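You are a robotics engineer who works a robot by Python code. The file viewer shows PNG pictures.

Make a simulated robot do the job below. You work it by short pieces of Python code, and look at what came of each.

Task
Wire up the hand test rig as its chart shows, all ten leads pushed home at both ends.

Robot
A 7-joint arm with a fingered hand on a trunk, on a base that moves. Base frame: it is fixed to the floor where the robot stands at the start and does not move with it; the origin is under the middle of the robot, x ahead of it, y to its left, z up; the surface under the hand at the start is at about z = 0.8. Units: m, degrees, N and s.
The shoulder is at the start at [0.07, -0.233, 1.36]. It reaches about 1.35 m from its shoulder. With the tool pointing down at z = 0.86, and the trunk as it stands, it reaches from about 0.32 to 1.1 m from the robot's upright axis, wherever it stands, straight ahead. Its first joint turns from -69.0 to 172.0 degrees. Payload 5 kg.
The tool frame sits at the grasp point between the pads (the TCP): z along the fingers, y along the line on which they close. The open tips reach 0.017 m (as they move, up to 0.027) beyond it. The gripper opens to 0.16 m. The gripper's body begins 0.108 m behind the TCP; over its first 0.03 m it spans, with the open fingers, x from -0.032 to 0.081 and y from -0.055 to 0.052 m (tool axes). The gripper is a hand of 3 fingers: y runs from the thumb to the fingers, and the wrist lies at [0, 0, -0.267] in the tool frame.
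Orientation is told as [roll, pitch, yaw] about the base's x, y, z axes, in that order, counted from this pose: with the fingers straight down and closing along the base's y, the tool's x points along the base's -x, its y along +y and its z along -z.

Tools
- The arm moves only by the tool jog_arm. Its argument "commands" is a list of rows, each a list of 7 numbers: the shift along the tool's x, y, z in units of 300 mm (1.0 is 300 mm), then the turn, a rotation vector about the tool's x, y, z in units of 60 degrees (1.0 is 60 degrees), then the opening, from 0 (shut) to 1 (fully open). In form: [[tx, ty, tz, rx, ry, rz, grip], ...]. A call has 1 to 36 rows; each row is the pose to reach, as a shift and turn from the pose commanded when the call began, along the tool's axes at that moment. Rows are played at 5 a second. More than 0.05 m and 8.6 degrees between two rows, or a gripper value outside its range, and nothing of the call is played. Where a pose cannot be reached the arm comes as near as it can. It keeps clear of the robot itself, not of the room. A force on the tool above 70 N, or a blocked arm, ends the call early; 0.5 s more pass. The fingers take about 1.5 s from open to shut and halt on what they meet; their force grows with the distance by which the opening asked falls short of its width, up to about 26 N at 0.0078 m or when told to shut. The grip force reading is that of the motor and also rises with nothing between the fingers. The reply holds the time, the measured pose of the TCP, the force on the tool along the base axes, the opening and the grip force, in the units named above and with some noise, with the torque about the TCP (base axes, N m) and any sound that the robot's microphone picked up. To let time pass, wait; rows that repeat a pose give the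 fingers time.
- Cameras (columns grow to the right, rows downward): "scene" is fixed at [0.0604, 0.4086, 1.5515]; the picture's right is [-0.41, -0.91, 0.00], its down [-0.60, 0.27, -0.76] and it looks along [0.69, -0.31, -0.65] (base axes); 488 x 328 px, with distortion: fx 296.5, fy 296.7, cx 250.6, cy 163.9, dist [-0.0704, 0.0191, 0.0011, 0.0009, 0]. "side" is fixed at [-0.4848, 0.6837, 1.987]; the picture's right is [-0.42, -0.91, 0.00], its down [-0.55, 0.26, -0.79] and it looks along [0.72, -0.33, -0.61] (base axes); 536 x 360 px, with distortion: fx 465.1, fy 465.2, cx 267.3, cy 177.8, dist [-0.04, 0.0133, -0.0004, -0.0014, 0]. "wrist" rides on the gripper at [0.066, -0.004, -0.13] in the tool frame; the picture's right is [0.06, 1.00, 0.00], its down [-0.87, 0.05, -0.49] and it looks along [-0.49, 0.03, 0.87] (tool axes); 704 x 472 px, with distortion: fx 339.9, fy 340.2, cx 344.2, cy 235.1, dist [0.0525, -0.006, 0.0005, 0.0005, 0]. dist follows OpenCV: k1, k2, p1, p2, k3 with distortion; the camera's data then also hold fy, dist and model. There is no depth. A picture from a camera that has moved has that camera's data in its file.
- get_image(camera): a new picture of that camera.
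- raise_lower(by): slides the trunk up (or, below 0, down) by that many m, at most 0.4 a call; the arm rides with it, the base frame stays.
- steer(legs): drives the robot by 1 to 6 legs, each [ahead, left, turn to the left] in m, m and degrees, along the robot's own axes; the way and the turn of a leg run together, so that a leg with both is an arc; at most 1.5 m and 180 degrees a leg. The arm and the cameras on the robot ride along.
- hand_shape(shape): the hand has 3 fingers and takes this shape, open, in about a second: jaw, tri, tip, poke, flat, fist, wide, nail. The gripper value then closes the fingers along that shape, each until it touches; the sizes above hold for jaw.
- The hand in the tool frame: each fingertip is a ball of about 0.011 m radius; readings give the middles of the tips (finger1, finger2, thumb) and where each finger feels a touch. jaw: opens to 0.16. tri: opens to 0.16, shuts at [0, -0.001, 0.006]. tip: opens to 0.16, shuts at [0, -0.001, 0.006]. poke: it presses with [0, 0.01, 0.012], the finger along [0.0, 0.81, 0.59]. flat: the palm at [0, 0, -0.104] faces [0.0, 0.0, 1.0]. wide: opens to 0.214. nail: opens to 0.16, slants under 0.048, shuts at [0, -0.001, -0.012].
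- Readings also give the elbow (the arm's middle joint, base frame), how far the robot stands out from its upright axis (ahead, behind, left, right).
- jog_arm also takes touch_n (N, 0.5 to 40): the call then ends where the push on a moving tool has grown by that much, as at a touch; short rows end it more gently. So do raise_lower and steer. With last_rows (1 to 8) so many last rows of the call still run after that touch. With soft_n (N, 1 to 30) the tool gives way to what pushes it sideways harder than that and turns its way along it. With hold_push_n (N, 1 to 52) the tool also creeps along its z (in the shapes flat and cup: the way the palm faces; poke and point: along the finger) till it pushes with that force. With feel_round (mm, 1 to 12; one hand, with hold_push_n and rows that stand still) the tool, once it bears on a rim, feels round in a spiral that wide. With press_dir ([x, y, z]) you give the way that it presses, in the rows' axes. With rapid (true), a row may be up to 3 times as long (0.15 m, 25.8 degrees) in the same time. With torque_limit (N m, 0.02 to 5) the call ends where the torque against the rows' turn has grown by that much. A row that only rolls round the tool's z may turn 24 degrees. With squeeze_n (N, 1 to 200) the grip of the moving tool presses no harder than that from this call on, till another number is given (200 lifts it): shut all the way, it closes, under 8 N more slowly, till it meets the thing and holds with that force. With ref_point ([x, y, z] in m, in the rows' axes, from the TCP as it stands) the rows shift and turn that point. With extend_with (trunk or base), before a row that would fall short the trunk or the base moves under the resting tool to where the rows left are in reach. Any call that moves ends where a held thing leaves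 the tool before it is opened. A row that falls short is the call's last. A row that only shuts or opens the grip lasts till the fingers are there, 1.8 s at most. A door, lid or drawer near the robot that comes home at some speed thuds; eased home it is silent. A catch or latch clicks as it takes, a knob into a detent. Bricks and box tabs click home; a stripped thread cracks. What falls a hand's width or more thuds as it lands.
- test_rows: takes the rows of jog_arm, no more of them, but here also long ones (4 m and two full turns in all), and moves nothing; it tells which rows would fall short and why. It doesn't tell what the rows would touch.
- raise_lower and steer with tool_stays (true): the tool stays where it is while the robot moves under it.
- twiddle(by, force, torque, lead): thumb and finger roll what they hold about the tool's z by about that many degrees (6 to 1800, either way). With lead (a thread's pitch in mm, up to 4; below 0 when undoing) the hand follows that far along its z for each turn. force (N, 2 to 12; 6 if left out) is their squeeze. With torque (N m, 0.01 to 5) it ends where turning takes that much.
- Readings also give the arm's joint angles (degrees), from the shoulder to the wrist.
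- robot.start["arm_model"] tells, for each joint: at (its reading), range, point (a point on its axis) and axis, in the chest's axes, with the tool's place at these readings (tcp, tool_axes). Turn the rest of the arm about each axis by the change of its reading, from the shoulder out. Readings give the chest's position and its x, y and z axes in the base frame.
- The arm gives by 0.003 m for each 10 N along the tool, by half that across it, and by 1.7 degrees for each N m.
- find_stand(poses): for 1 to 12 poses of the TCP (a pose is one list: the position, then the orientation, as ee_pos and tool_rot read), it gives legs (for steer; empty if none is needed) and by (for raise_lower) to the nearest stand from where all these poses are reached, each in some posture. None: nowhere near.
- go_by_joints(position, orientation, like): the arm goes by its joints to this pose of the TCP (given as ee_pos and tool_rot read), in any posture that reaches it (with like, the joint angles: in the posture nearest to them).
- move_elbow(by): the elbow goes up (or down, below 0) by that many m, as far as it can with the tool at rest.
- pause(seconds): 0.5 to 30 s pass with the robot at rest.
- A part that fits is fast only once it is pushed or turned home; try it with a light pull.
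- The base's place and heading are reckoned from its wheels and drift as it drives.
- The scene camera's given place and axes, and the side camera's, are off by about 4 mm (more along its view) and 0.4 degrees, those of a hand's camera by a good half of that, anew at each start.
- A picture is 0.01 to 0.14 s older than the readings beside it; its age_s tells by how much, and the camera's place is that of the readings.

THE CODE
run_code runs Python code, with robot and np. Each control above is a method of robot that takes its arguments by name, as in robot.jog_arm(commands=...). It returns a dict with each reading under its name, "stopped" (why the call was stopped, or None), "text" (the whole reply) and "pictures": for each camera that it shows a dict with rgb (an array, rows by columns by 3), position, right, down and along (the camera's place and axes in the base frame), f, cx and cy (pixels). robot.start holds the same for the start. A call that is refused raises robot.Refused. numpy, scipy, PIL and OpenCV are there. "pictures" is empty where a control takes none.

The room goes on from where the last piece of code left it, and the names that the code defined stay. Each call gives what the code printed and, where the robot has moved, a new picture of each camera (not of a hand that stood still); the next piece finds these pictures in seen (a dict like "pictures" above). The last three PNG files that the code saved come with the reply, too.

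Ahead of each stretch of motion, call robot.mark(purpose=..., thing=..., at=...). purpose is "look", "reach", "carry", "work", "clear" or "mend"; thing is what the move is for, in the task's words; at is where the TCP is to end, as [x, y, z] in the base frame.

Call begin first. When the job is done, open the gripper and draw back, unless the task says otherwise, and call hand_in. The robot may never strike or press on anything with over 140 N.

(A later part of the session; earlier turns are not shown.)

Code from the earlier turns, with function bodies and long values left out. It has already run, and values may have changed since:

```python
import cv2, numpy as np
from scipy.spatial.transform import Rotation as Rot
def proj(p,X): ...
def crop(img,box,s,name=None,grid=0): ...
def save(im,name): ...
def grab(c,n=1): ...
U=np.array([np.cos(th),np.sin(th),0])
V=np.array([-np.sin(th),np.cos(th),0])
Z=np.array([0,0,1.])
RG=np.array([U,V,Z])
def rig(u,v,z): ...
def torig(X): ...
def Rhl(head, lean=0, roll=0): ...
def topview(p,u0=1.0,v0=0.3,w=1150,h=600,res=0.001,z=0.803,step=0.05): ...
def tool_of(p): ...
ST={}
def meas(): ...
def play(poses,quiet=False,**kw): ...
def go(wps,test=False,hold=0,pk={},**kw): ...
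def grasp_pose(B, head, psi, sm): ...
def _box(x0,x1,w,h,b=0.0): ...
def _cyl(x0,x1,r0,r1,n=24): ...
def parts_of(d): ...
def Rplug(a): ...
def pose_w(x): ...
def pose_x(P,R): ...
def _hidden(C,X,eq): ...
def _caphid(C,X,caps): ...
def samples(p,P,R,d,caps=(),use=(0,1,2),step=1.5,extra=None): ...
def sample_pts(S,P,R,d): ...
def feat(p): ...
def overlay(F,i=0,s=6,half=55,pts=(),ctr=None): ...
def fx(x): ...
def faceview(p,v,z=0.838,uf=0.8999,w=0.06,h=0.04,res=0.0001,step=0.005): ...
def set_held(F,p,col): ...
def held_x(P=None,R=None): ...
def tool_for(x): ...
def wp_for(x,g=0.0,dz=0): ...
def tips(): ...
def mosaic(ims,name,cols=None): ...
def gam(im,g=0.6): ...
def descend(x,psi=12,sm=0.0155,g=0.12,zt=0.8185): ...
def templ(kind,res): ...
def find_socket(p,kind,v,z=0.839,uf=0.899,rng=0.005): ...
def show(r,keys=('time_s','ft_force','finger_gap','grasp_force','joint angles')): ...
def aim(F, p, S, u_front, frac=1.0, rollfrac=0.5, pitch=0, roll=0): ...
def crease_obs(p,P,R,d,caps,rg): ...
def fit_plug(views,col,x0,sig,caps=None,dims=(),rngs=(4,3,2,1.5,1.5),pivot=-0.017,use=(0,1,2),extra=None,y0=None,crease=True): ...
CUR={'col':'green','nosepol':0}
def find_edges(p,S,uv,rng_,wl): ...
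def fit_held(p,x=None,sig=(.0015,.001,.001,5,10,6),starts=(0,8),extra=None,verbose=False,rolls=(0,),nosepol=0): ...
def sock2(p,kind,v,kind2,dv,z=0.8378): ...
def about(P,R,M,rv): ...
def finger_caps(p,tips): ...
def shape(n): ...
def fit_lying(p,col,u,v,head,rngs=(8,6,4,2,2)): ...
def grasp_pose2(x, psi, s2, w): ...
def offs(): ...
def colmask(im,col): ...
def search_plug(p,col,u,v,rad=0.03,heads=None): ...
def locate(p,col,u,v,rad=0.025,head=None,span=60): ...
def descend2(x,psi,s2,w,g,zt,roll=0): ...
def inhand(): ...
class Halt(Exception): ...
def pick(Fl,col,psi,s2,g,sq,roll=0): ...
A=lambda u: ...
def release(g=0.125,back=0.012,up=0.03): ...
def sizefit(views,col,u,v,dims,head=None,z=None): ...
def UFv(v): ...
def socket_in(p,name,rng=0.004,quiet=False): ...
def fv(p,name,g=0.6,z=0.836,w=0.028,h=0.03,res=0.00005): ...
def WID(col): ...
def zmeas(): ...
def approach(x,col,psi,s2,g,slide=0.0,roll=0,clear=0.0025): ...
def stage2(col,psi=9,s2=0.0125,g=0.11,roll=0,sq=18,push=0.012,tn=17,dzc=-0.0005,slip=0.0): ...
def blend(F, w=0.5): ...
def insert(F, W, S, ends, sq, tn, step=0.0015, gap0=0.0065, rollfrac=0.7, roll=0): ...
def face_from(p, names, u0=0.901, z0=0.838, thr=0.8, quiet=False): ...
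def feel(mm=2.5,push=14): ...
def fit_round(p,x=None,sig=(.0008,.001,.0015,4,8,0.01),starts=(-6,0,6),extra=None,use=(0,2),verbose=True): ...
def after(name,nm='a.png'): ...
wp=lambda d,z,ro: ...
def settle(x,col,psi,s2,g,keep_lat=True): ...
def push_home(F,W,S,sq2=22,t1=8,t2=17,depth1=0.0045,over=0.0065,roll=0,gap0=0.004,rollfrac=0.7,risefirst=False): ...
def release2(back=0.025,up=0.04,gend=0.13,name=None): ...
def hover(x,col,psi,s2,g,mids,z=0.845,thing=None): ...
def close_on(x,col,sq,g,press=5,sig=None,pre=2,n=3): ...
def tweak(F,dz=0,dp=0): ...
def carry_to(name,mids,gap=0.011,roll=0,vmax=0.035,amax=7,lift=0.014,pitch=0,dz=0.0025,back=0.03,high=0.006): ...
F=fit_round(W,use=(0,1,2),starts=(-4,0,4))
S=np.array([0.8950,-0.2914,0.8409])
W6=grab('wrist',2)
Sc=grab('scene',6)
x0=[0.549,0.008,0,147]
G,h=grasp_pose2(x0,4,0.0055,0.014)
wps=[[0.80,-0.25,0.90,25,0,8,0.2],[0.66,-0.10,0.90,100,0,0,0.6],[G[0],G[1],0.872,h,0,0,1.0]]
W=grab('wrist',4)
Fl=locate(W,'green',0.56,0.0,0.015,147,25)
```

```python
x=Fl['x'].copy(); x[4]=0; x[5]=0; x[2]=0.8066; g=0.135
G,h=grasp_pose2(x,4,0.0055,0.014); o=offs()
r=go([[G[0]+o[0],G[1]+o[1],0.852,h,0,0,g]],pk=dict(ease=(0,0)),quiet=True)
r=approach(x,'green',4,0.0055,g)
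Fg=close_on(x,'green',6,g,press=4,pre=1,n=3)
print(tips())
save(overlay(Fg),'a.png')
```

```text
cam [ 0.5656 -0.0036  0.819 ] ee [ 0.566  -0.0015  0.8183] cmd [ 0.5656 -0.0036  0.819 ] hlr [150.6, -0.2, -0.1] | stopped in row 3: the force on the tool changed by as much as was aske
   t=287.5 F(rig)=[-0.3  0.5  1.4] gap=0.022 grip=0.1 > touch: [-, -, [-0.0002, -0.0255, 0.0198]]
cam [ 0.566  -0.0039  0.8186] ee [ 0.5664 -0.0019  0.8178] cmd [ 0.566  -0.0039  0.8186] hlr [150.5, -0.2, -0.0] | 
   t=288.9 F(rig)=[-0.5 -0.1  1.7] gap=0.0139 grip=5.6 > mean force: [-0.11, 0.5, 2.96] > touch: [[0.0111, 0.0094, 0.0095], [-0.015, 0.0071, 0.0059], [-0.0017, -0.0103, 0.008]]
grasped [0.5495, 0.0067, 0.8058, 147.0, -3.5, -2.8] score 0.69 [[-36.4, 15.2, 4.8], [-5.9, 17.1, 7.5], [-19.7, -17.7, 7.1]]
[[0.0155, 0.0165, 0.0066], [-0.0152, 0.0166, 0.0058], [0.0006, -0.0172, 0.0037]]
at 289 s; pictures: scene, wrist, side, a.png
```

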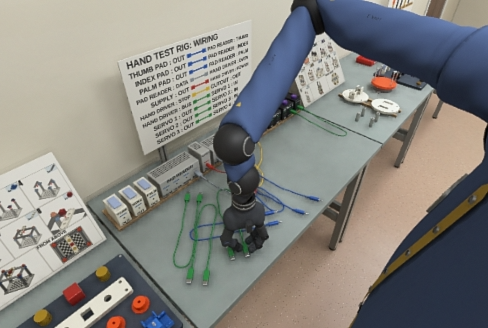

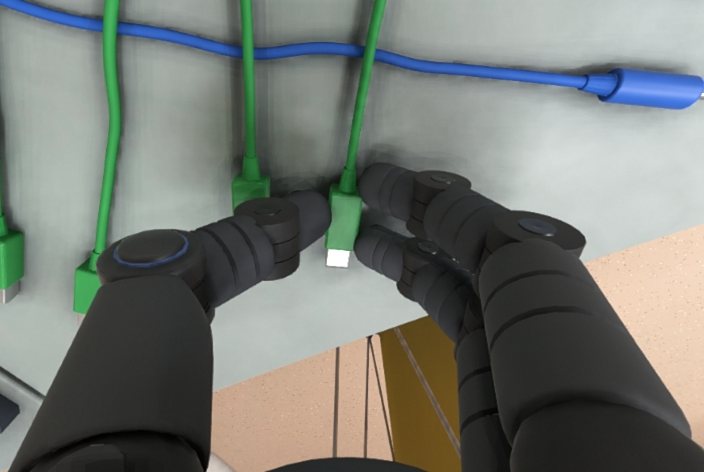

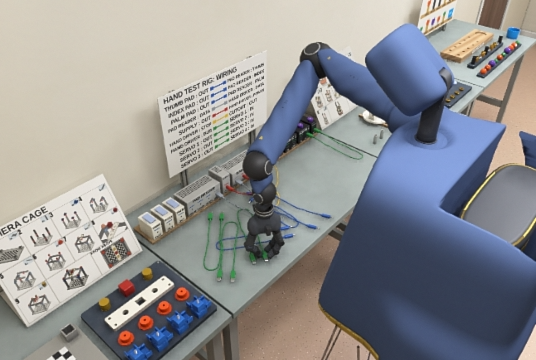

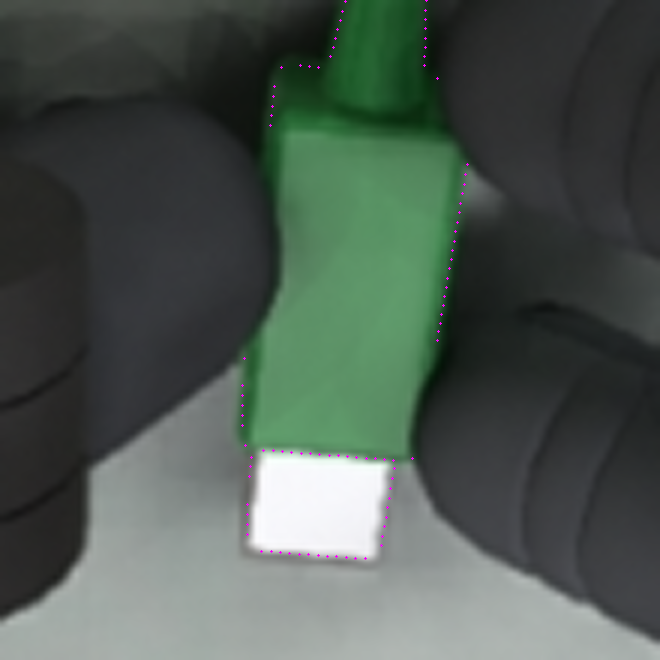

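```python
def relevel(Fg,col,z):
    W=Fg['W']; CUR['col']=col; x=Fg['x'].copy(); x[2]=z; x[4:]=0
    F=fit_plug([W],col,x,[.003,.003,.0001,5,0.2,0.2],caps=[finger_caps(W,tips())],rngs=(3,2,2)); set_held(F,W,col); print('level',fx(F['x']),'score %.2f'%F['score'],inhand()); F['W']=W; return F
Fg=relevel(Fg,'green',0.8066)
r=carry_to('S2in',[[0.575,-0.04,0.90,135,0,0,0],[0.65,-0.25,0.94,70,0,0,0],[0.76,-0.42,0.895,12,0,0,0]],vmax=0.03,amax=6,gap=0.012,high=0.008)
W=grab('wrist',4); print('pred',fx(held_x()))
F=fit_held(W,starts=(-6,0,8),verbose=True,nosepol=1); S,c=socket_in(W,'S2in')
mosaic([overlay(F),fv(W,'S2in',w=0.04,h=0.033,z=0.838)],'b.png',2)
```

```text
level [0.5494, 0.0067, 0.8065, 146.9, -0.2, -0.0] score 0.38 [[-36.3, 15.3, 5.4], [-5.6, 17.4, 6.2], [-19.2, -17.4, 8.3]]
cam [ 0.852  -0.4391  0.856 ] ee [ 0.8542 -0.4395  0.8561] cmd [ 0.8534 -0.4412  0.8565] hlr [4.0, -0.3, -0.2] | 
   t=296.0 F(rig)=[-0.   1.  -0.4] gap=0.0122 grip=4.1 > touch: [[0.0087, 0.0105, 0.0069], [-0.0135, 0.0057, 0.0065], [-0.0015, -0.0073, 0.0064]]
pred [0.8717, -0.4388, 0.8439, 0.3, -0.3, -0.2]
    [0.8725, -0.4401, 0.8442, -7.1, 0.6, 1.9] 0.91 118
    [0.8725, -0.4401, 0.8442, -7.1, 0.6, 1.8] 0.91 118
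    [0.8725, -0.4401, 0.8442, -7.1, 0.6, 1.8] 0.91 118
fit [0.8725, -0.4401, 0.8442, -7.1, 0.6, 1.8] score 0.91 n 118 W 14.1 11.4 tip [ 0.8832 -0.4414  0.8443]
socket S2in [ 0.8963 -0.4404  0.8424] in plane [ 0.8959 -0.4404  0.8429] match 0.83
at 296 s; pictures: scene, wrist, side, b.png
```

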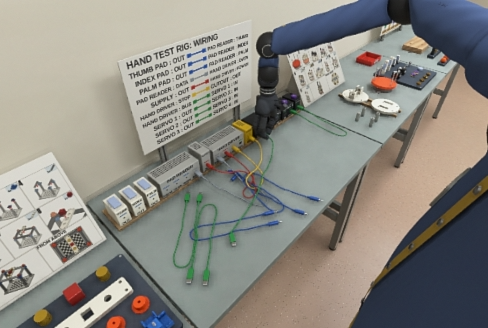

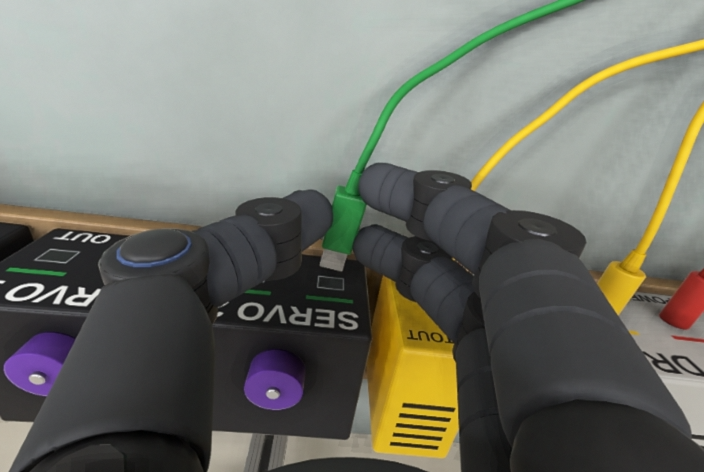

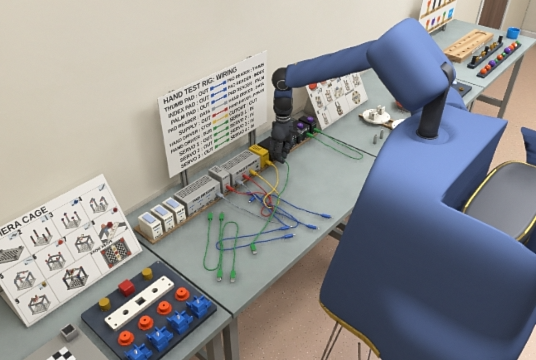

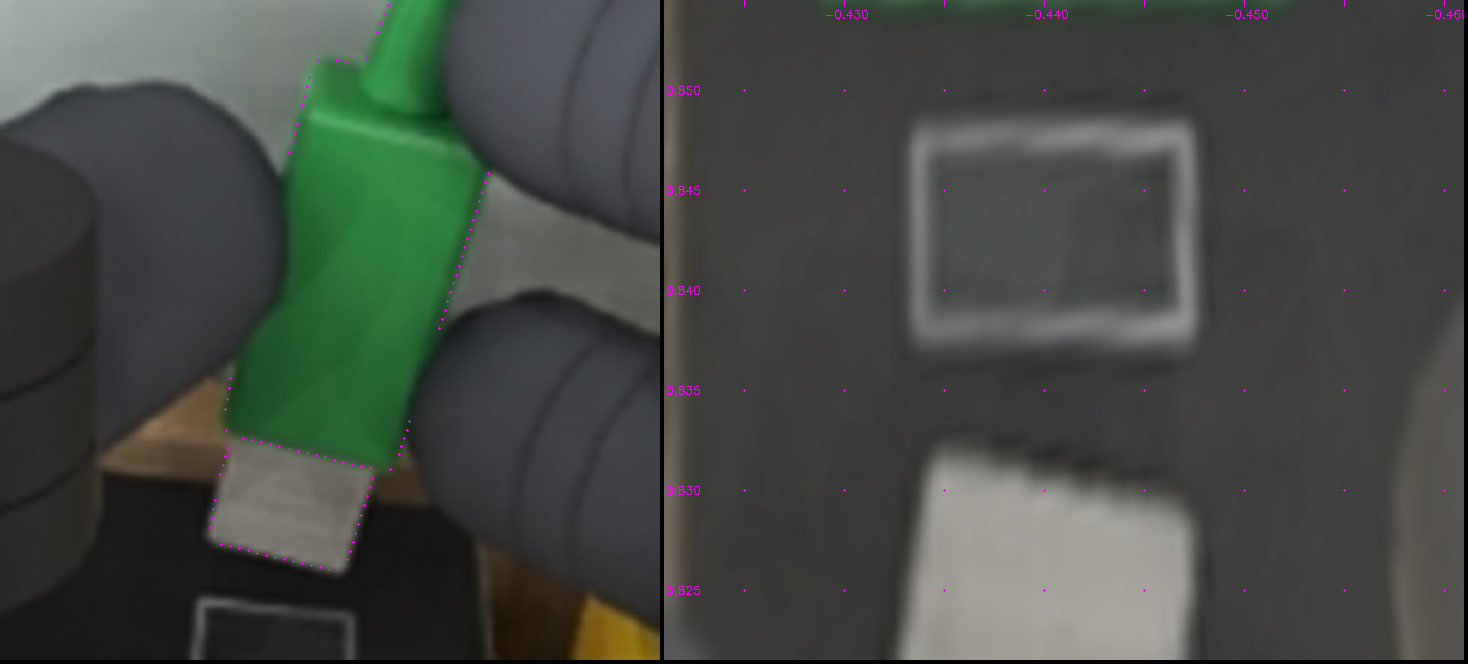

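```python
def stage1(F,W,S,sq=14,tn=11,end=-0.0015):
    set_held(F,W,'green'); nL=0.013
    Pe,Re=aim(F,W,S,S[0],rollfrac=0.7,roll=0); u0=F['x'][0]-S[0]
    robot.mark(purpose='work',thing='push the green plug home',at=[float(a) for a in Pe])
    Pm0=tool_of(W)[0]; Pe_m=None
    rv=Rot.from_matrix(Re@ST['R'].T).as_rotvec(); first=[]
    if np.degrees(np.linalg.norm(rv))>6: first=[(0.5*(ST['P']+Pe+(-0.019)*U),Rot.from_rotvec(rv/2).as_matrix()@ST['R'],0.0)]
    us=[u for u in (-0.019,-0.0165,-0.0145,-0.0125,-0.011) if u>u0]
    r=play(first+[(Pe+u*U,Re,0.0) for u in us],touch_n=3.5)
    if r['stopped']: print('stopped early'); return False
    r=play([(Pe+u*U,Re,0.0) for u in np.arange(-0.010,end+1e-6,0.0012)],touch_n=tn,squeeze_n=sq)
    x=held_x(0.5*(meas()[0]+r['ee_pos']),meas()[1]); print('body front %.1f mm from the face (if it did not slip)'%((S[0]-x[0])*1000))
    return True
S=np.array([0.8961,-0.4404,0.8426])
ok=stage1(F,W,S)
W2=grab('wrist',3); F2=fit_held(W2,starts=(-6,0,8),nosepol=1,extra=lambda X:torig(X)[:,0]<0.8945,sig=(.003,.001,.001,5,10,6))
mosaic([overlay(F2),fv(W2,'S2in',w=0.04,h=0.033,z=0.838)],'b.png',2)
```

```text
cam [ 0.8655 -0.4424  0.8546] ee [ 0.8665 -0.4416  0.8553] cmd [ 0.8661 -0.4438  0.8552] hlr [10.8, -0.8, -1.1] | 
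   t=297.6 F(rig)=[0.3 1.2 0.4] gap=0.0122 grip=4.3 > touch: [[0.0097, 0.0095, 0.007], [-0.0124, 0.0065, 0.0062], [-0.0028, -0.0074, 0.0057]]
cam [ 0.8685 -0.4417  0.8562] ee [ 0.869  -0.4414  0.8538] cmd [ 0.8685 -0.4418  0.8561] hlr [10.8, -0.9, -1.1] | stopped in row 5: the held thing left the tool; the commanded pose is 
   t=299.1 F(rig)=[-2.3  1.1 -0.1] gap=0.0077 grip=5.2 > touch: [[0.0096, 0.0099, 0.0172], [-0.0137, 0.0053, 0.0099], -]
body front 7.0 mm from the face (if it did not slip)
fit [0.8852, -0.4414, 0.8412, -1.2, -8.8, -0.8] score 0.60 n 58 W 13.4 11.8 tip [ 0.8959 -0.4417  0.8396]
at 300 s; pictures: scene, wrist, side, b.png
```

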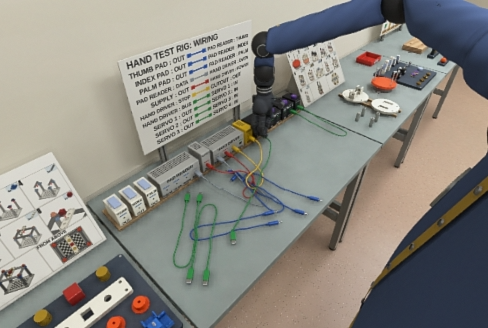

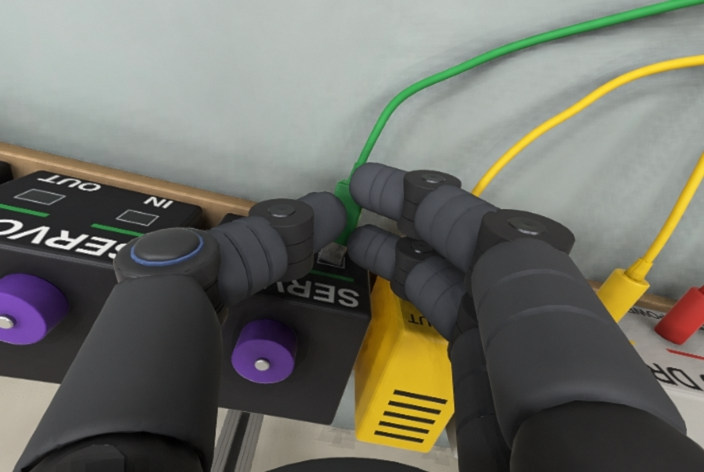

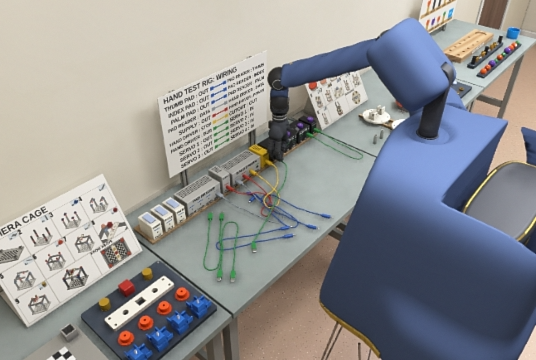

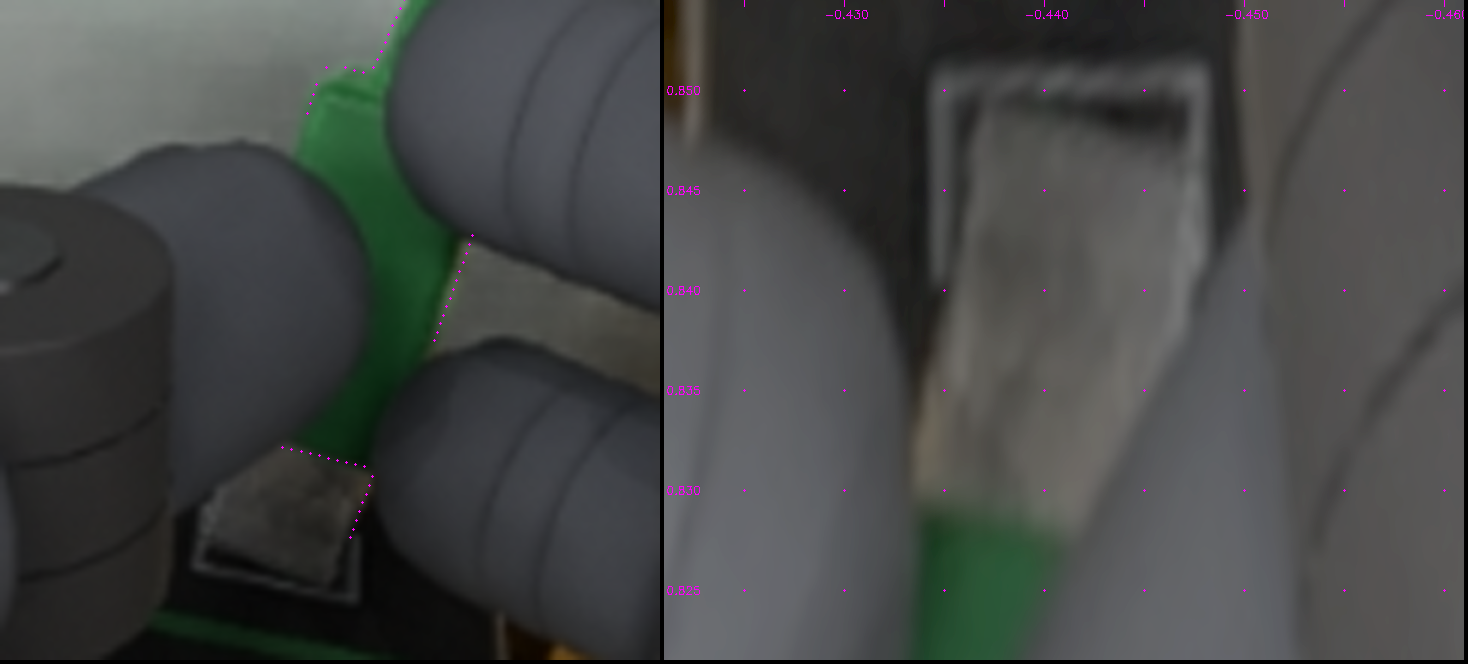

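```python
q=robot.get_image(camera='wrist'); print(q['text'][:900]); print(ST['r']['text'])
W3=grab('wrist',4); Sc=grab('scene',6); Sd=grab('side',6)
CUR['col']='green'; CUR['nosepol']=1; res=[]
for p0 in (0,10,20,30):
  for ro in (-10,0,10):
    Fx=fit_plug([W3],'green',[0.8855,-0.4405,0.8426-0.0105*np.sin(np.radians(p0)),-2,p0,ro],[.001,.001,.001,5,10,10],caps=[finger_caps(W3,tips())],rngs=(4,3,2,2),pivot=0.0108); res.append(Fx); print(fx(Fx['x']),round(Fx['score'],2),Fx['n'])
CUR['nosepol']=0
Fx=max(res,key=lambda F:F['score'])
c=proj(Sc,rig(0.875,-0.44,0.84)).astype(int); d=proj(Sd,rig(0.875,-0.44,0.84)).astype(int)
mosaic([gam(crop(W3['rgb'],(285,145,415,275),5),0.55),overlay(Fx),gam(crop(Sc['rgb'],(c[0]-25,c[1]-25,c[0]+25,c[1]+25),13),0.7),gam(crop(Sd['rgb'],(d[0]-25,d[1]-25,d[0]+25,d[1]+25),13),0.7)],'a.png',2)
```

```text
taken
time_s: 299.1
ee_pos: [0.973, -0.0566, 0.8538]
tool_rot: [-1.2, 0.8, 34.4]
ft_force: [-2.5, 0.1, -0.1]
torque: [0.01, 0.02, 0.04]
finger_gap: 0.0077
grasp_force: 5.2
shape: tip
fingertips: [[0.0154, 0.0134, 0.0051], [-0.0151, 0.0136, 0.0051], [0.0005, -0.0105, 0.0032]]
touch: [[0.0096, 0.0099, 0.0172], [-0.0137, 0.0053, 0.0099], -]
joint angles: [95.1, 49.1, -117.9, 83.4, -67.4, 4.9, 24.0]
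elbow: [0.7082, -0.3436, 1.3886]
joints allow a turn about the tool's z of: [150.0, -200.0]
trunk travel left (down, up): [-0.76, 0.18]
robot x, y, heading: [0.0291, 0.0524, 23.8]
stands out: [0.887, 0.28, 0.28, 0.739]
chest position: [0.0376, 0.048, 1.3675]
chest axes: [[0.9149, 0.4037, -0.0045], [-0.4037, 0.9149, 0.005], [0.0062, -0.0028, 1.0]]
stopped in row 5: the held thing left the tool; the commanded pose is now the measured one
[0.8866, -0.4414, 0.841, -3.0, 7.8, 0.8] 0.66 74
[0.8866, -0.4413, 0.8411, -2.8, 7.4, 2.3] 0.68 74
[0.8864, -0.4409, 0.8413, -2.1, 6.7, 11.2] 0.72 69
[0.8867, -0.4414, 0.841, -3.0, 8.0, 0.4] 0.64 75
[0.8866, -0.4413, 0.8411, -2.8, 7.6, 2.2] 0.68 74
[0.8865, -0.4409, 0.8413, -2.1, 6.9, 11.2] 0.72 70
[0.8866, -0.4414, 0.8411, -3.0, 7.9, 0.6] 0.65 74
[0.8865, -0.4413, 0.8412, -2.8, 7.6, 2.1] 0.67 74
[0.8864, -0.4409, 0.8415, -2.1, 6.8, 10.9] 0.71 70
[0.887, -0.4409, 0.8366, -6.0, 35.6, -8.8] 0.56 50
[0.8867, -0.4409, 0.8364, -6.0, 36.4, -7.5] 0.51 51
[0.8871, -0.4405, 0.8374, -4.8, 32.7, 18.8] 0.51 55
at 300 s; pictures: a.png
```

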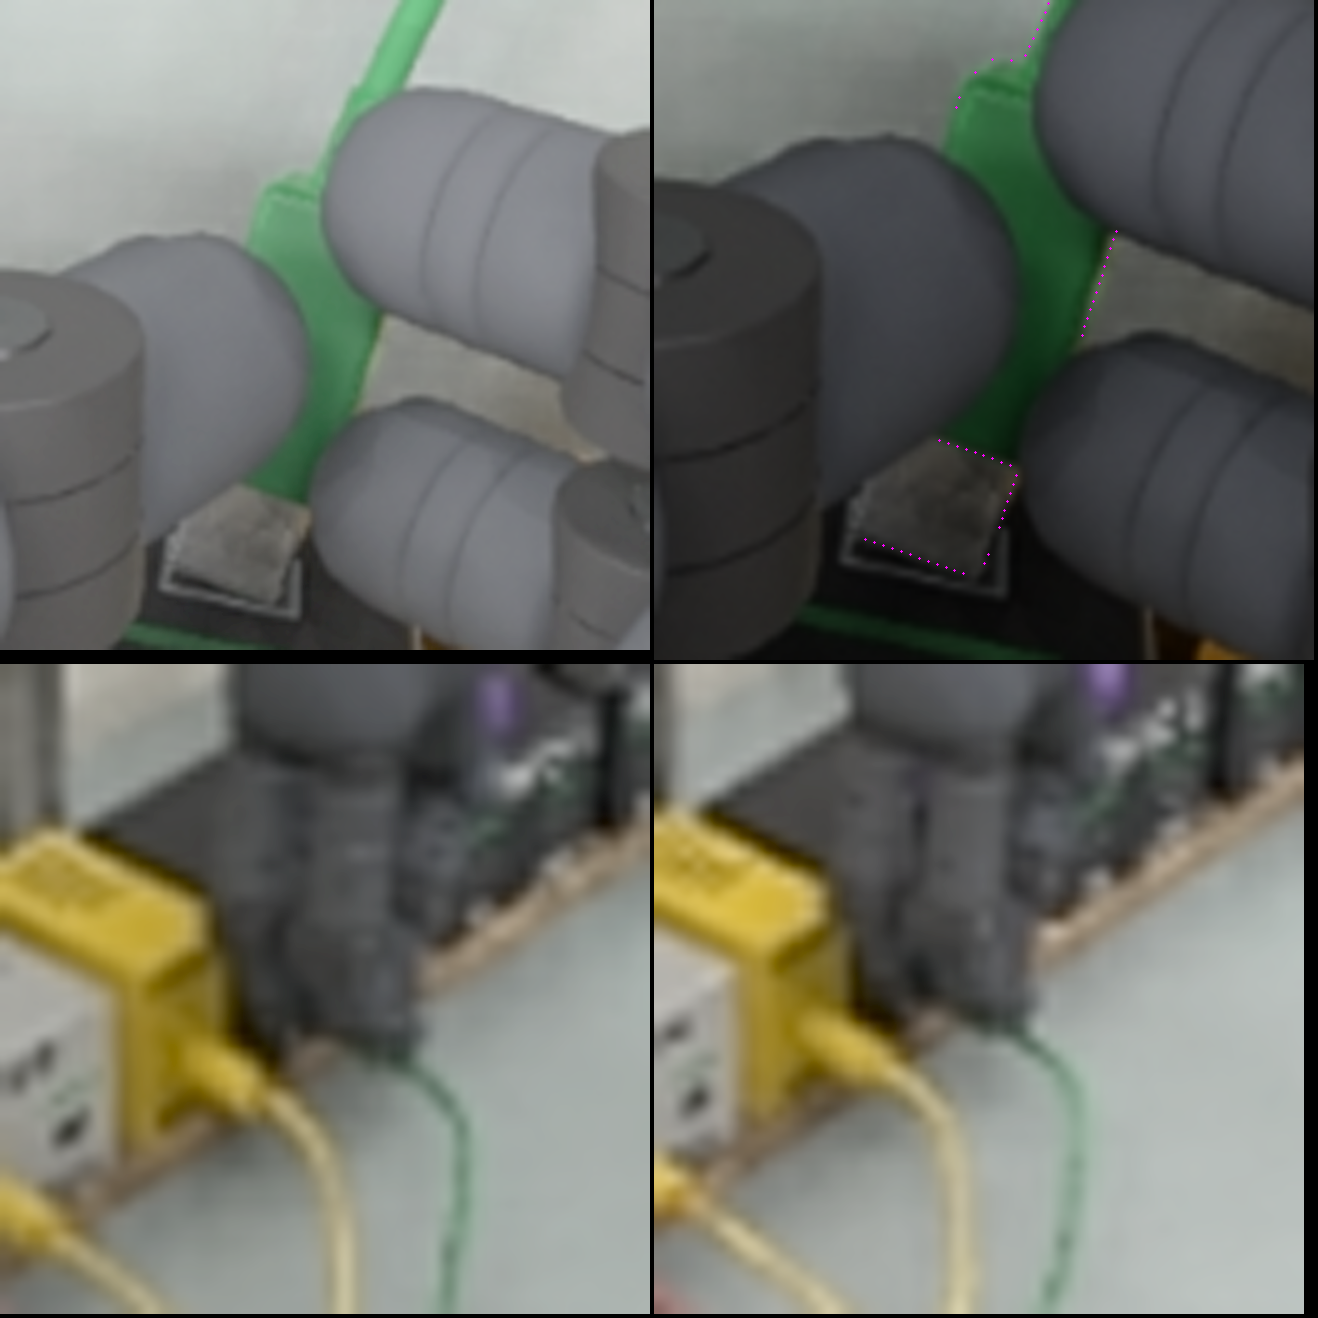

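```python
P0,Rr=ST['P'].copy(),ST['R'].copy()
robot.mark(purpose='mend',thing='green plug slipped in the pinch: push it deeper into SERVO 2 IN',at=[float(a) for a in P0+0.005*U])
r=play([(P0+d*U+0.12*d*Z,Rr,0.0) for d in (0.001,0.002,0.003,0.004,0.005,0.006,0.007)],touch_n=9,squeeze_n=4)
print(tips())
W3=grab('wrist',4); CUR['nosepol']=1; res=[]
for p0 in (0,10):
  for ro in (0,10):
    Fx=fit_plug([W3],'green',[0.8864+(meas()[0]-P0)@U,-0.4405,0.842,-2,p0,ro],[.003,.001,.001,5,10,10],caps=[finger_caps(W3,tips())],rngs=(4,3,2,2),pivot=0.0108,extra=lambda X:torig(X)[:,0]<0.8945); res.append(Fx); print(fx(Fx['x']),round(Fx['score'],2),Fx['n'])
CUR['nosepol']=0; Fx=max(res,key=lambda F:F['score'])
mosaic([gam(crop(W3['rgb'],(285,155,415,285),5),0.55),overlay(Fx)],'a.png',2)
```

```text
cam [ 0.8736 -0.4415  0.856 ] ee [ 0.8739 -0.4407  0.8552] cmd [ 0.8755 -0.4418  0.857 ] hlr [11.0, -1.1, -1.0] | 
   t=301.6 F(rig)=[-7.1  3.8  0. ] gap=0.0061 grip=4.1 > touch: [[0.0091, 0.014, 0.0189], [-0.0133, 0.0079, 0.0122], -]
[[0.0146, 0.0167, 0.0072], [-0.0147, 0.0152, 0.0063], [0.0004, -0.0105, 0.0034]]
[0.8889, -0.4406, 0.8422, -4.7, -5.1, 5.7] 0.42 61
[0.8884, -0.4405, 0.8435, -3.8, -10.5, 11.0] 0.39 61
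[0.8902, -0.4404, 0.8412, -7.1, 12.6, 2.9] 0.51 62
[0.8901, -0.4395, 0.8415, -5.4, 12.4, 13.3] 0.53 55
at 303 s; pictures: scene, wrist, side, a.png
```

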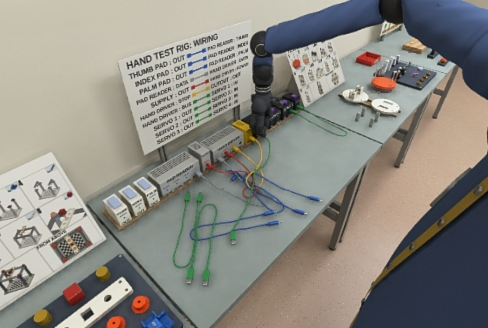

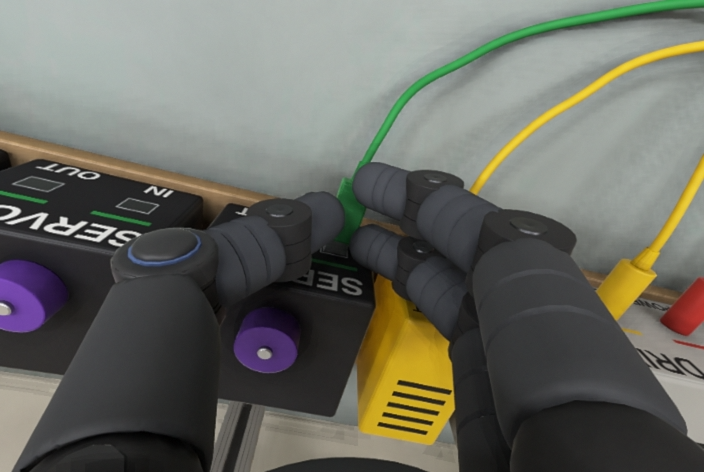

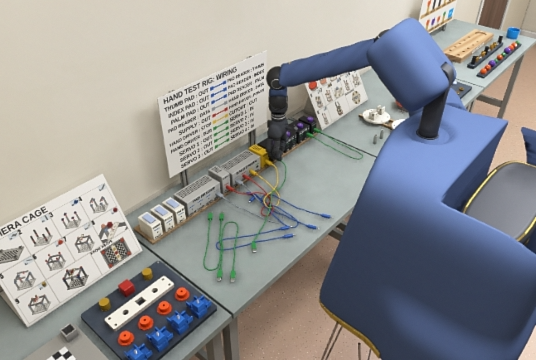

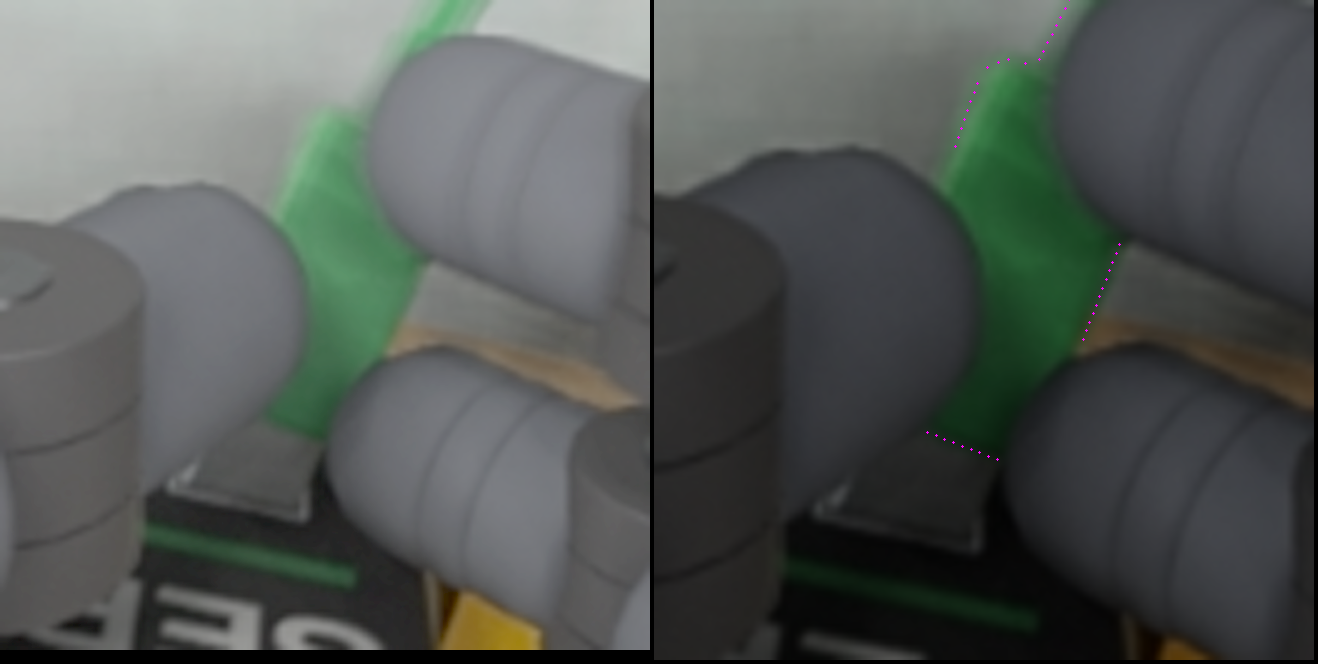

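```python
q=robot.get_image(camera='wrist'); print({k:q[k] for k in ('time_s','ft_force','fingertips','touch','grasp_force') if k in q})
W3=grab('wrist',3); CUR['nosepol']=1; res=[]
for p0 in (0,10):
  for ro in (0,10):
    Fx=fit_plug([W3],'green',[0.890,-0.4402,0.8415,-5,p0,ro],[.003,.001,.001,5,10,10],caps=[finger_caps(W3,tips())],rngs=(4,3,2,2),pivot=0.005,extra=lambda X:torig(X)[:,0]<0.8945); res.append(Fx); print(fx(Fx['x']),round(Fx['score'],2),Fx['n'])
CUR['nosepol']=0; Fx=max(res,key=lambda F:F['score'])
mosaic([gam(crop(W3['rgb'],(285,155,415,285),5),0.55),overlay(Fx)],'a.png',2)
```

```text
{}
[0.8916, -0.4411, 0.8402, -3.2, 6.2, 0.9] 0.68 64
[0.8914, -0.4403, 0.8406, -2.3, 7.8, 11.6] 0.56 61
[0.8915, -0.4411, 0.841, -3.8, 11.6, 0.4] 0.63 66
[0.8913, -0.4406, 0.8415, -3.3, 14.4, 13.2] 0.59 63
at 304 s; pictures: a.png
```

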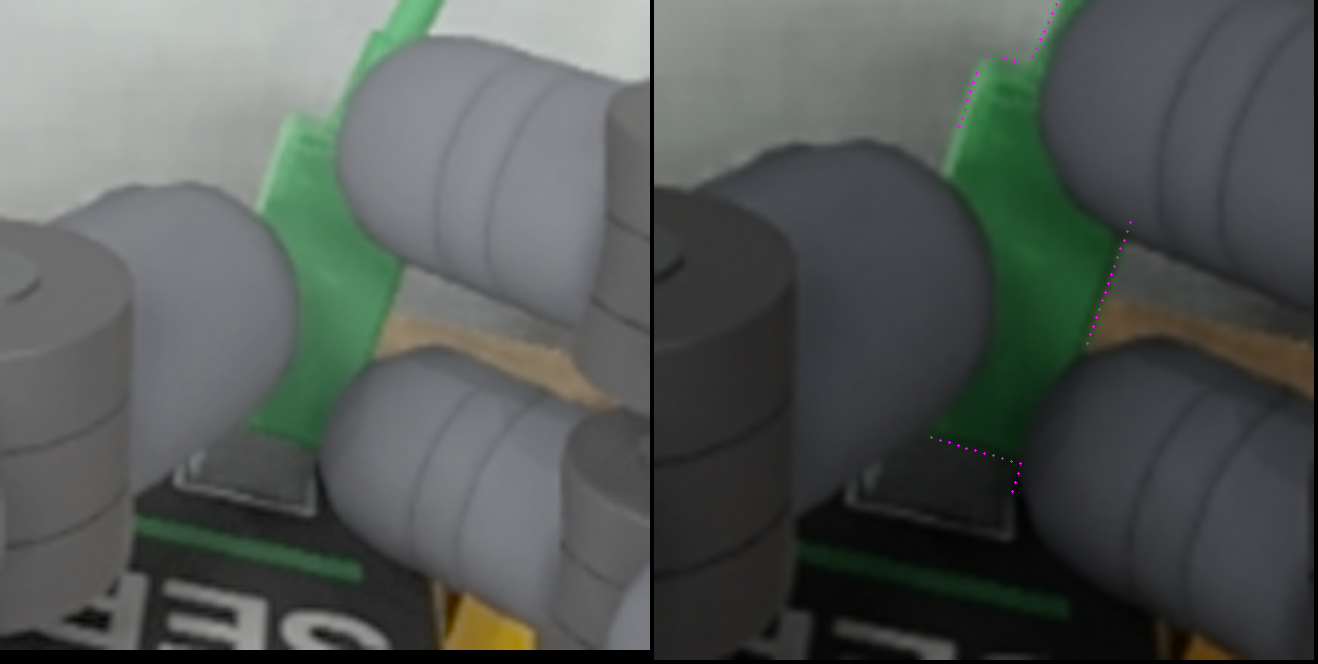

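```python
def stage2b(xf,o,psi=8,s2=0.0128,g=0.115,roll=0,sq=18,over=0.0065,tn=17,zc=-0.0015,uface=0.896,P0=None):
    # xf: body front [u,v,z] in the measured frame (z: socket axis); o: commanded minus measured without load (rig)
    G,h=grasp_pose2([xf[0],xf[1],0,0],psi,s2,0.014); tz=0.0055
    Rv=Rhl(h,0,0); Pv=rig(G[0],G[1],xf[2]+zc+tz)+RG.T@np.array(o)
    M=Pv+Rv@np.array([-0.0075,0,tz]); D=Rot.from_rotvec(U*np.radians(roll)).as_matrix(); P1=M+D@(Pv-M); R1=D@Rv
    Pm,_=meas(); P0=Pm+RG.T@np.array(o)-0.0005*U; Rr=ST['R']; rv=Rot.from_matrix(R1@Rr.T).as_rotvec(); n=max(2,int(np.degrees(np.linalg.norm(rv))/7)+1)
    robot.mark(purpose='work',thing='push the green plug home',at=[float(a) for a in P1+(uface-xf[0])*U])
    mid=[(P0+(P1-P0)*k/n,Rot.from_rotvec(rv*k/n).as_matrix()@Rr,g) for k in range(1,n+1)]
    r=play([(P0,Rr,g)]+mid+[(P1,R1,0.0),(P1,R1,0.0)],squeeze_n=sq)
    Wa=grab('wrist',1)
    if r['stopped'] or r['finger_gap']<0.008: raise Halt('no plug in the new grip')
    L=uface-xf[0]+over; ds=np.arange(0.0015,L+1e-6,0.0015)
    r=play([(P1+d*U-zc*min(1,d/0.005)*Z,R1,0.0) for d in ds],touch_n=tn)
    ST['snap']='snap' in r['text'] or 'click' in r['text']
    return Wa
Wa=stage2b([0.8915,-0.4407,0.8422],[0,-0.0005,0.0007],g=0.125)
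W2=after('S2in'); save(Wa['rgb'],'b.png')
```

```text
cam [ 0.8656 -0.4435  0.8454] ee [ 0.8663 -0.4436  0.8439] cmd [ 0.866  -0.4422  0.8469] hlr [8.0, -0.0, -0.1] | 
   t=305.9 F(rig)=[-1.8 -0.2  0. ] gap=0.008 grip=12.1 > mean force: [-0.18, 0.02, 0.05] > touch: [[0.0129, 0.0061, 0.0084], [-0.0145, 0.0079, 0.0051], [-0.001, -0.0061, 0.0057]]
cam [ 0.8728 -0.4442  0.846 ] ee [ 0.8733 -0.4431  0.8462] cmd [ 0.8765 -0.4422  0.8484] hlr [8.0, -0.4, -0.1] | 
   t=307.8 F(rig)=[-14.3  -2.7   3. ] gap=0.0086 grip=17.6 > touch: [[0.0149, 0.0054, 0.0076], [-0.0137, 0.0086, 0.0057], [-0.0015, -0.0063, 0.004]]
at 308 s; pictures: scene, wrist, side, a.png, b.png
```

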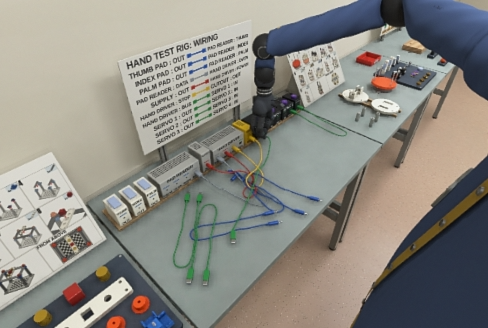

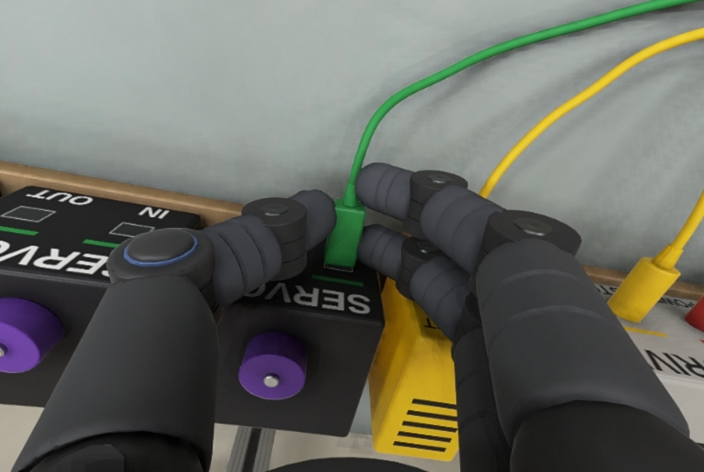

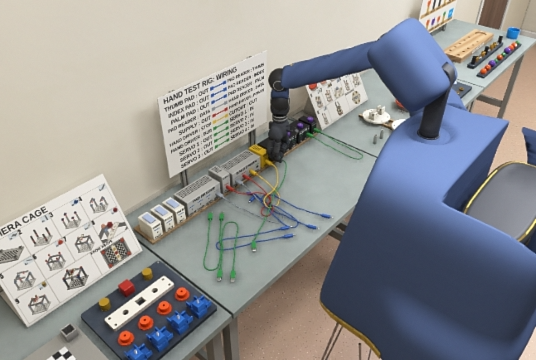

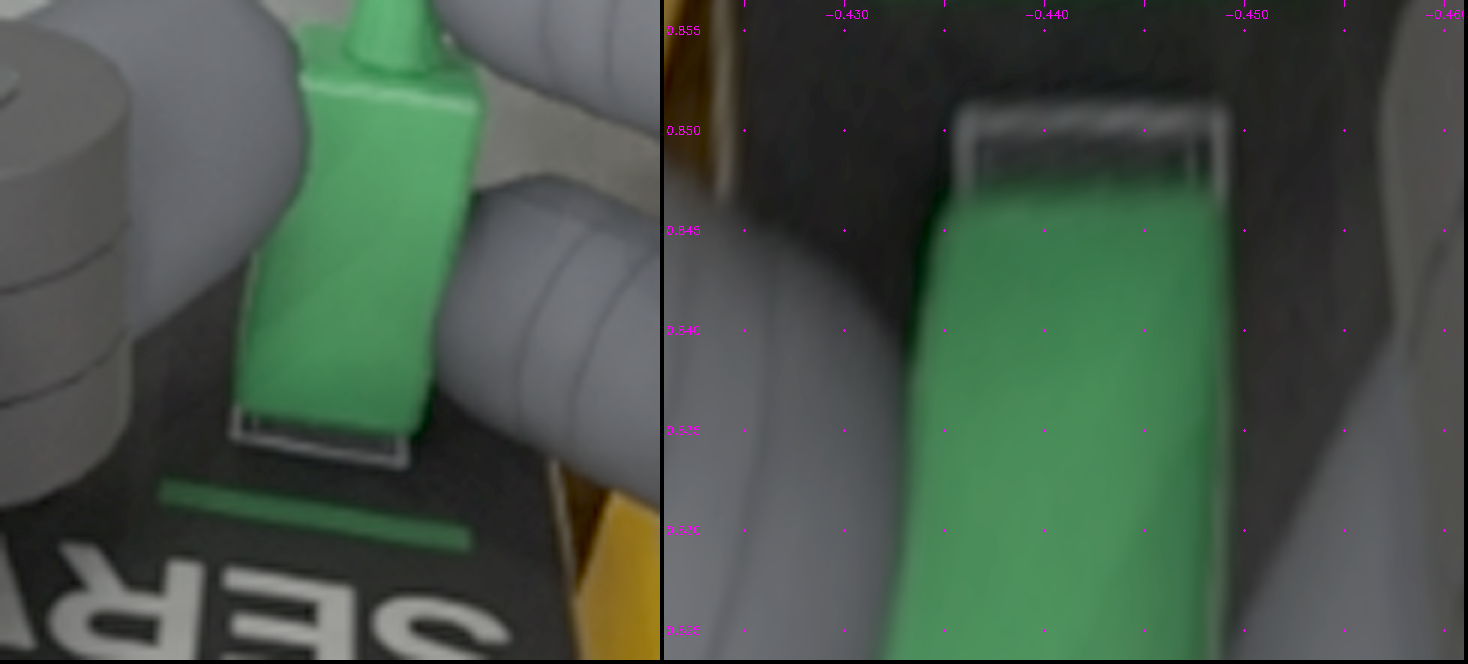

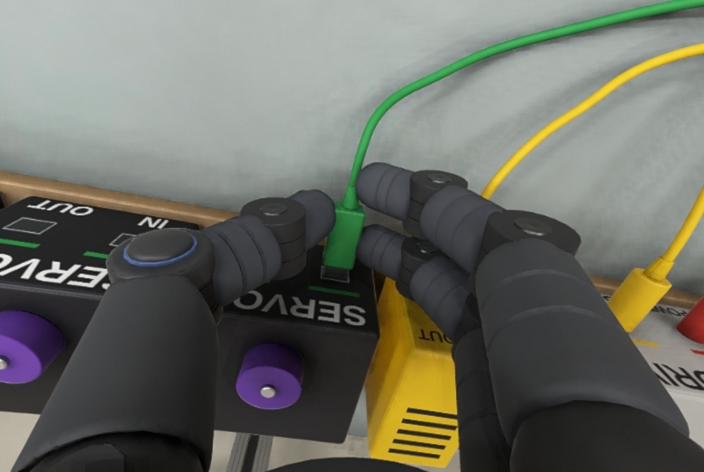

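```python
def more(d=0.005,tn=8,sq=22,dv=0.0,dz=0.0):
    P0,Rr=ST['P'].copy(),ST['R'].copy(); n=int(round(d/0.001))
    r=play([(P0+(d*U+dv*V+dz*Z)*k/n,Rr,0.0) for k in range(1,n+1)],touch_n=tn,squeeze_n=sq)
    ST['snap']='snap' in r['text'] or 'click' in r['text']; return r
r=more(0.005,8,22,dv=-0.0004,dz=0.0005)
W2=after('S2in')
```

```text
cam [ 0.8741 -0.4438  0.8468] ee [ 0.8757 -0.4435  0.8462] cmd [ 0.8741 -0.4438  0.8468] hlr [7.7, -0.4, -0.0] | stopped in row 5: the force on the tool changed by as much as was aske
   t=311.8 F(rig)=[-4.9  0.1  0.2] gap=0.0086 grip=22.2 > touch: [[0.014, 0.0068, 0.0088], [-0.0138, 0.0077, 0.0059], [-0.0001, -0.0043, 0.0053]] > heard: snap
at 312 s; pictures: scene, wrist, side, a.png
```

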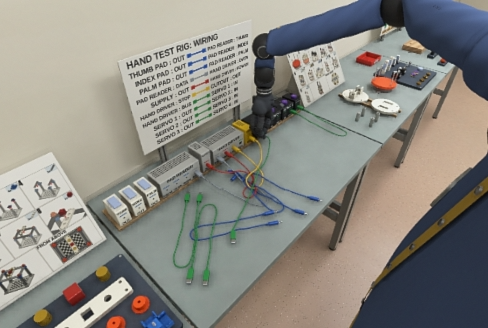

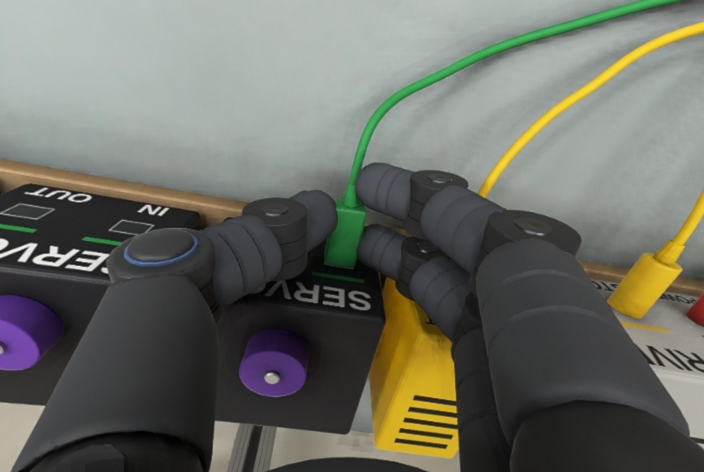

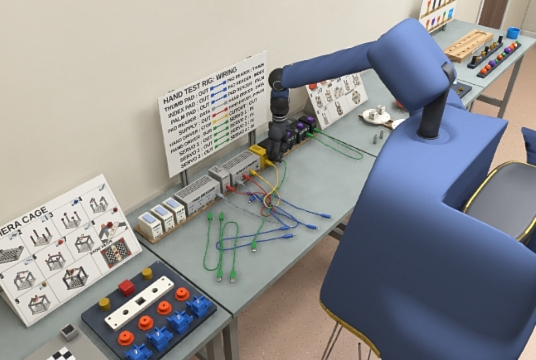

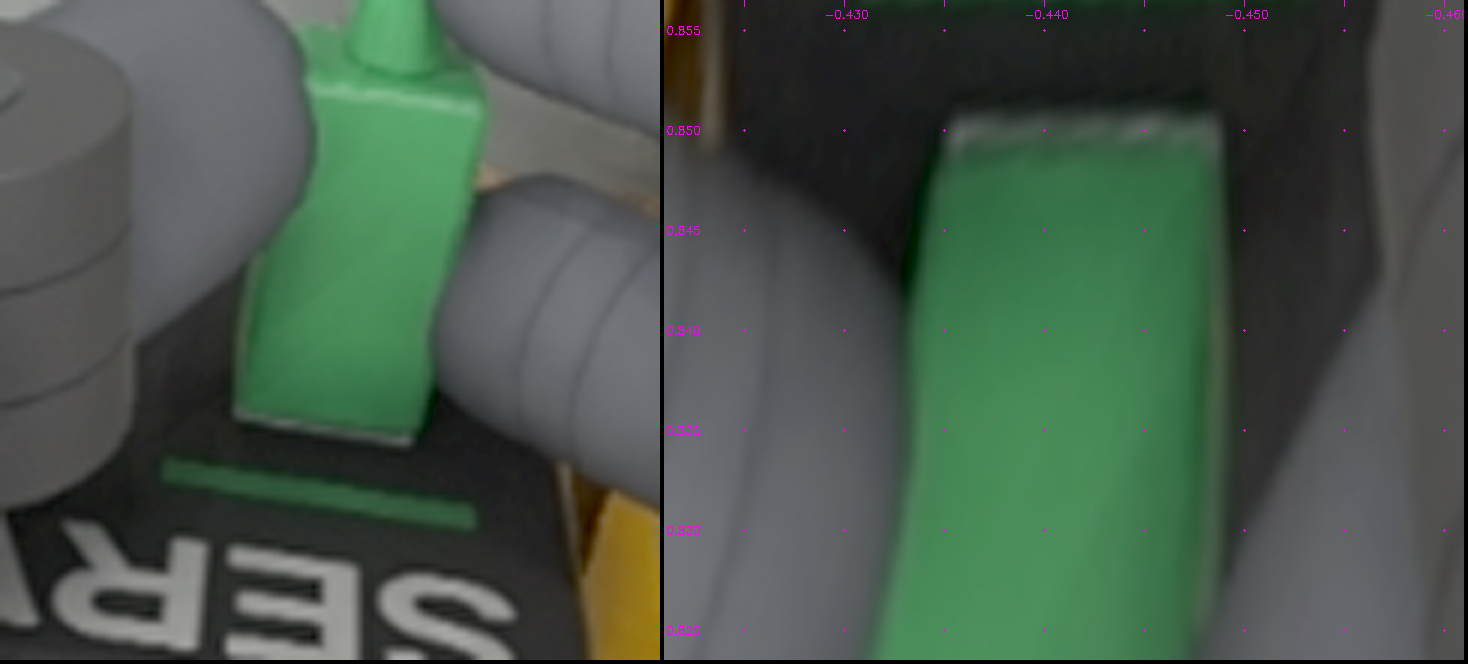

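```python
robot.mark(purpose='clear',thing='green lead plug in SERVO 2 IN',at=[float(a) for a in ST['P']-0.02*U+0.04*Z])
r=release(g=0.135,back=0.02,up=0.04)
Sc=grab('scene',6)
save(topview(Sc,0.93,0.25,1500,920,0.0005,z=0.806),'a.png')
b=search_plug(Sc,'green',0.585,-0.01,0.03); print(np.round(b,4))
```

```text
cam [ 0.8522 -0.4416  0.8875] ee [ 0.8543 -0.4419  0.8878] cmd [ 0.8527 -0.4438  0.8868] hlr [7.8, -0.1, -0.0] | 
   t=314.4 F(rig)=[-0.9 -0.7  0. ] gap=0.0213 grip=0.0 
[ 1.1926e+00  6.0690e-01 -1.0000e-04  1.3200e+02]
at 314 s; pictures: scene, wrist, side, a.png
```

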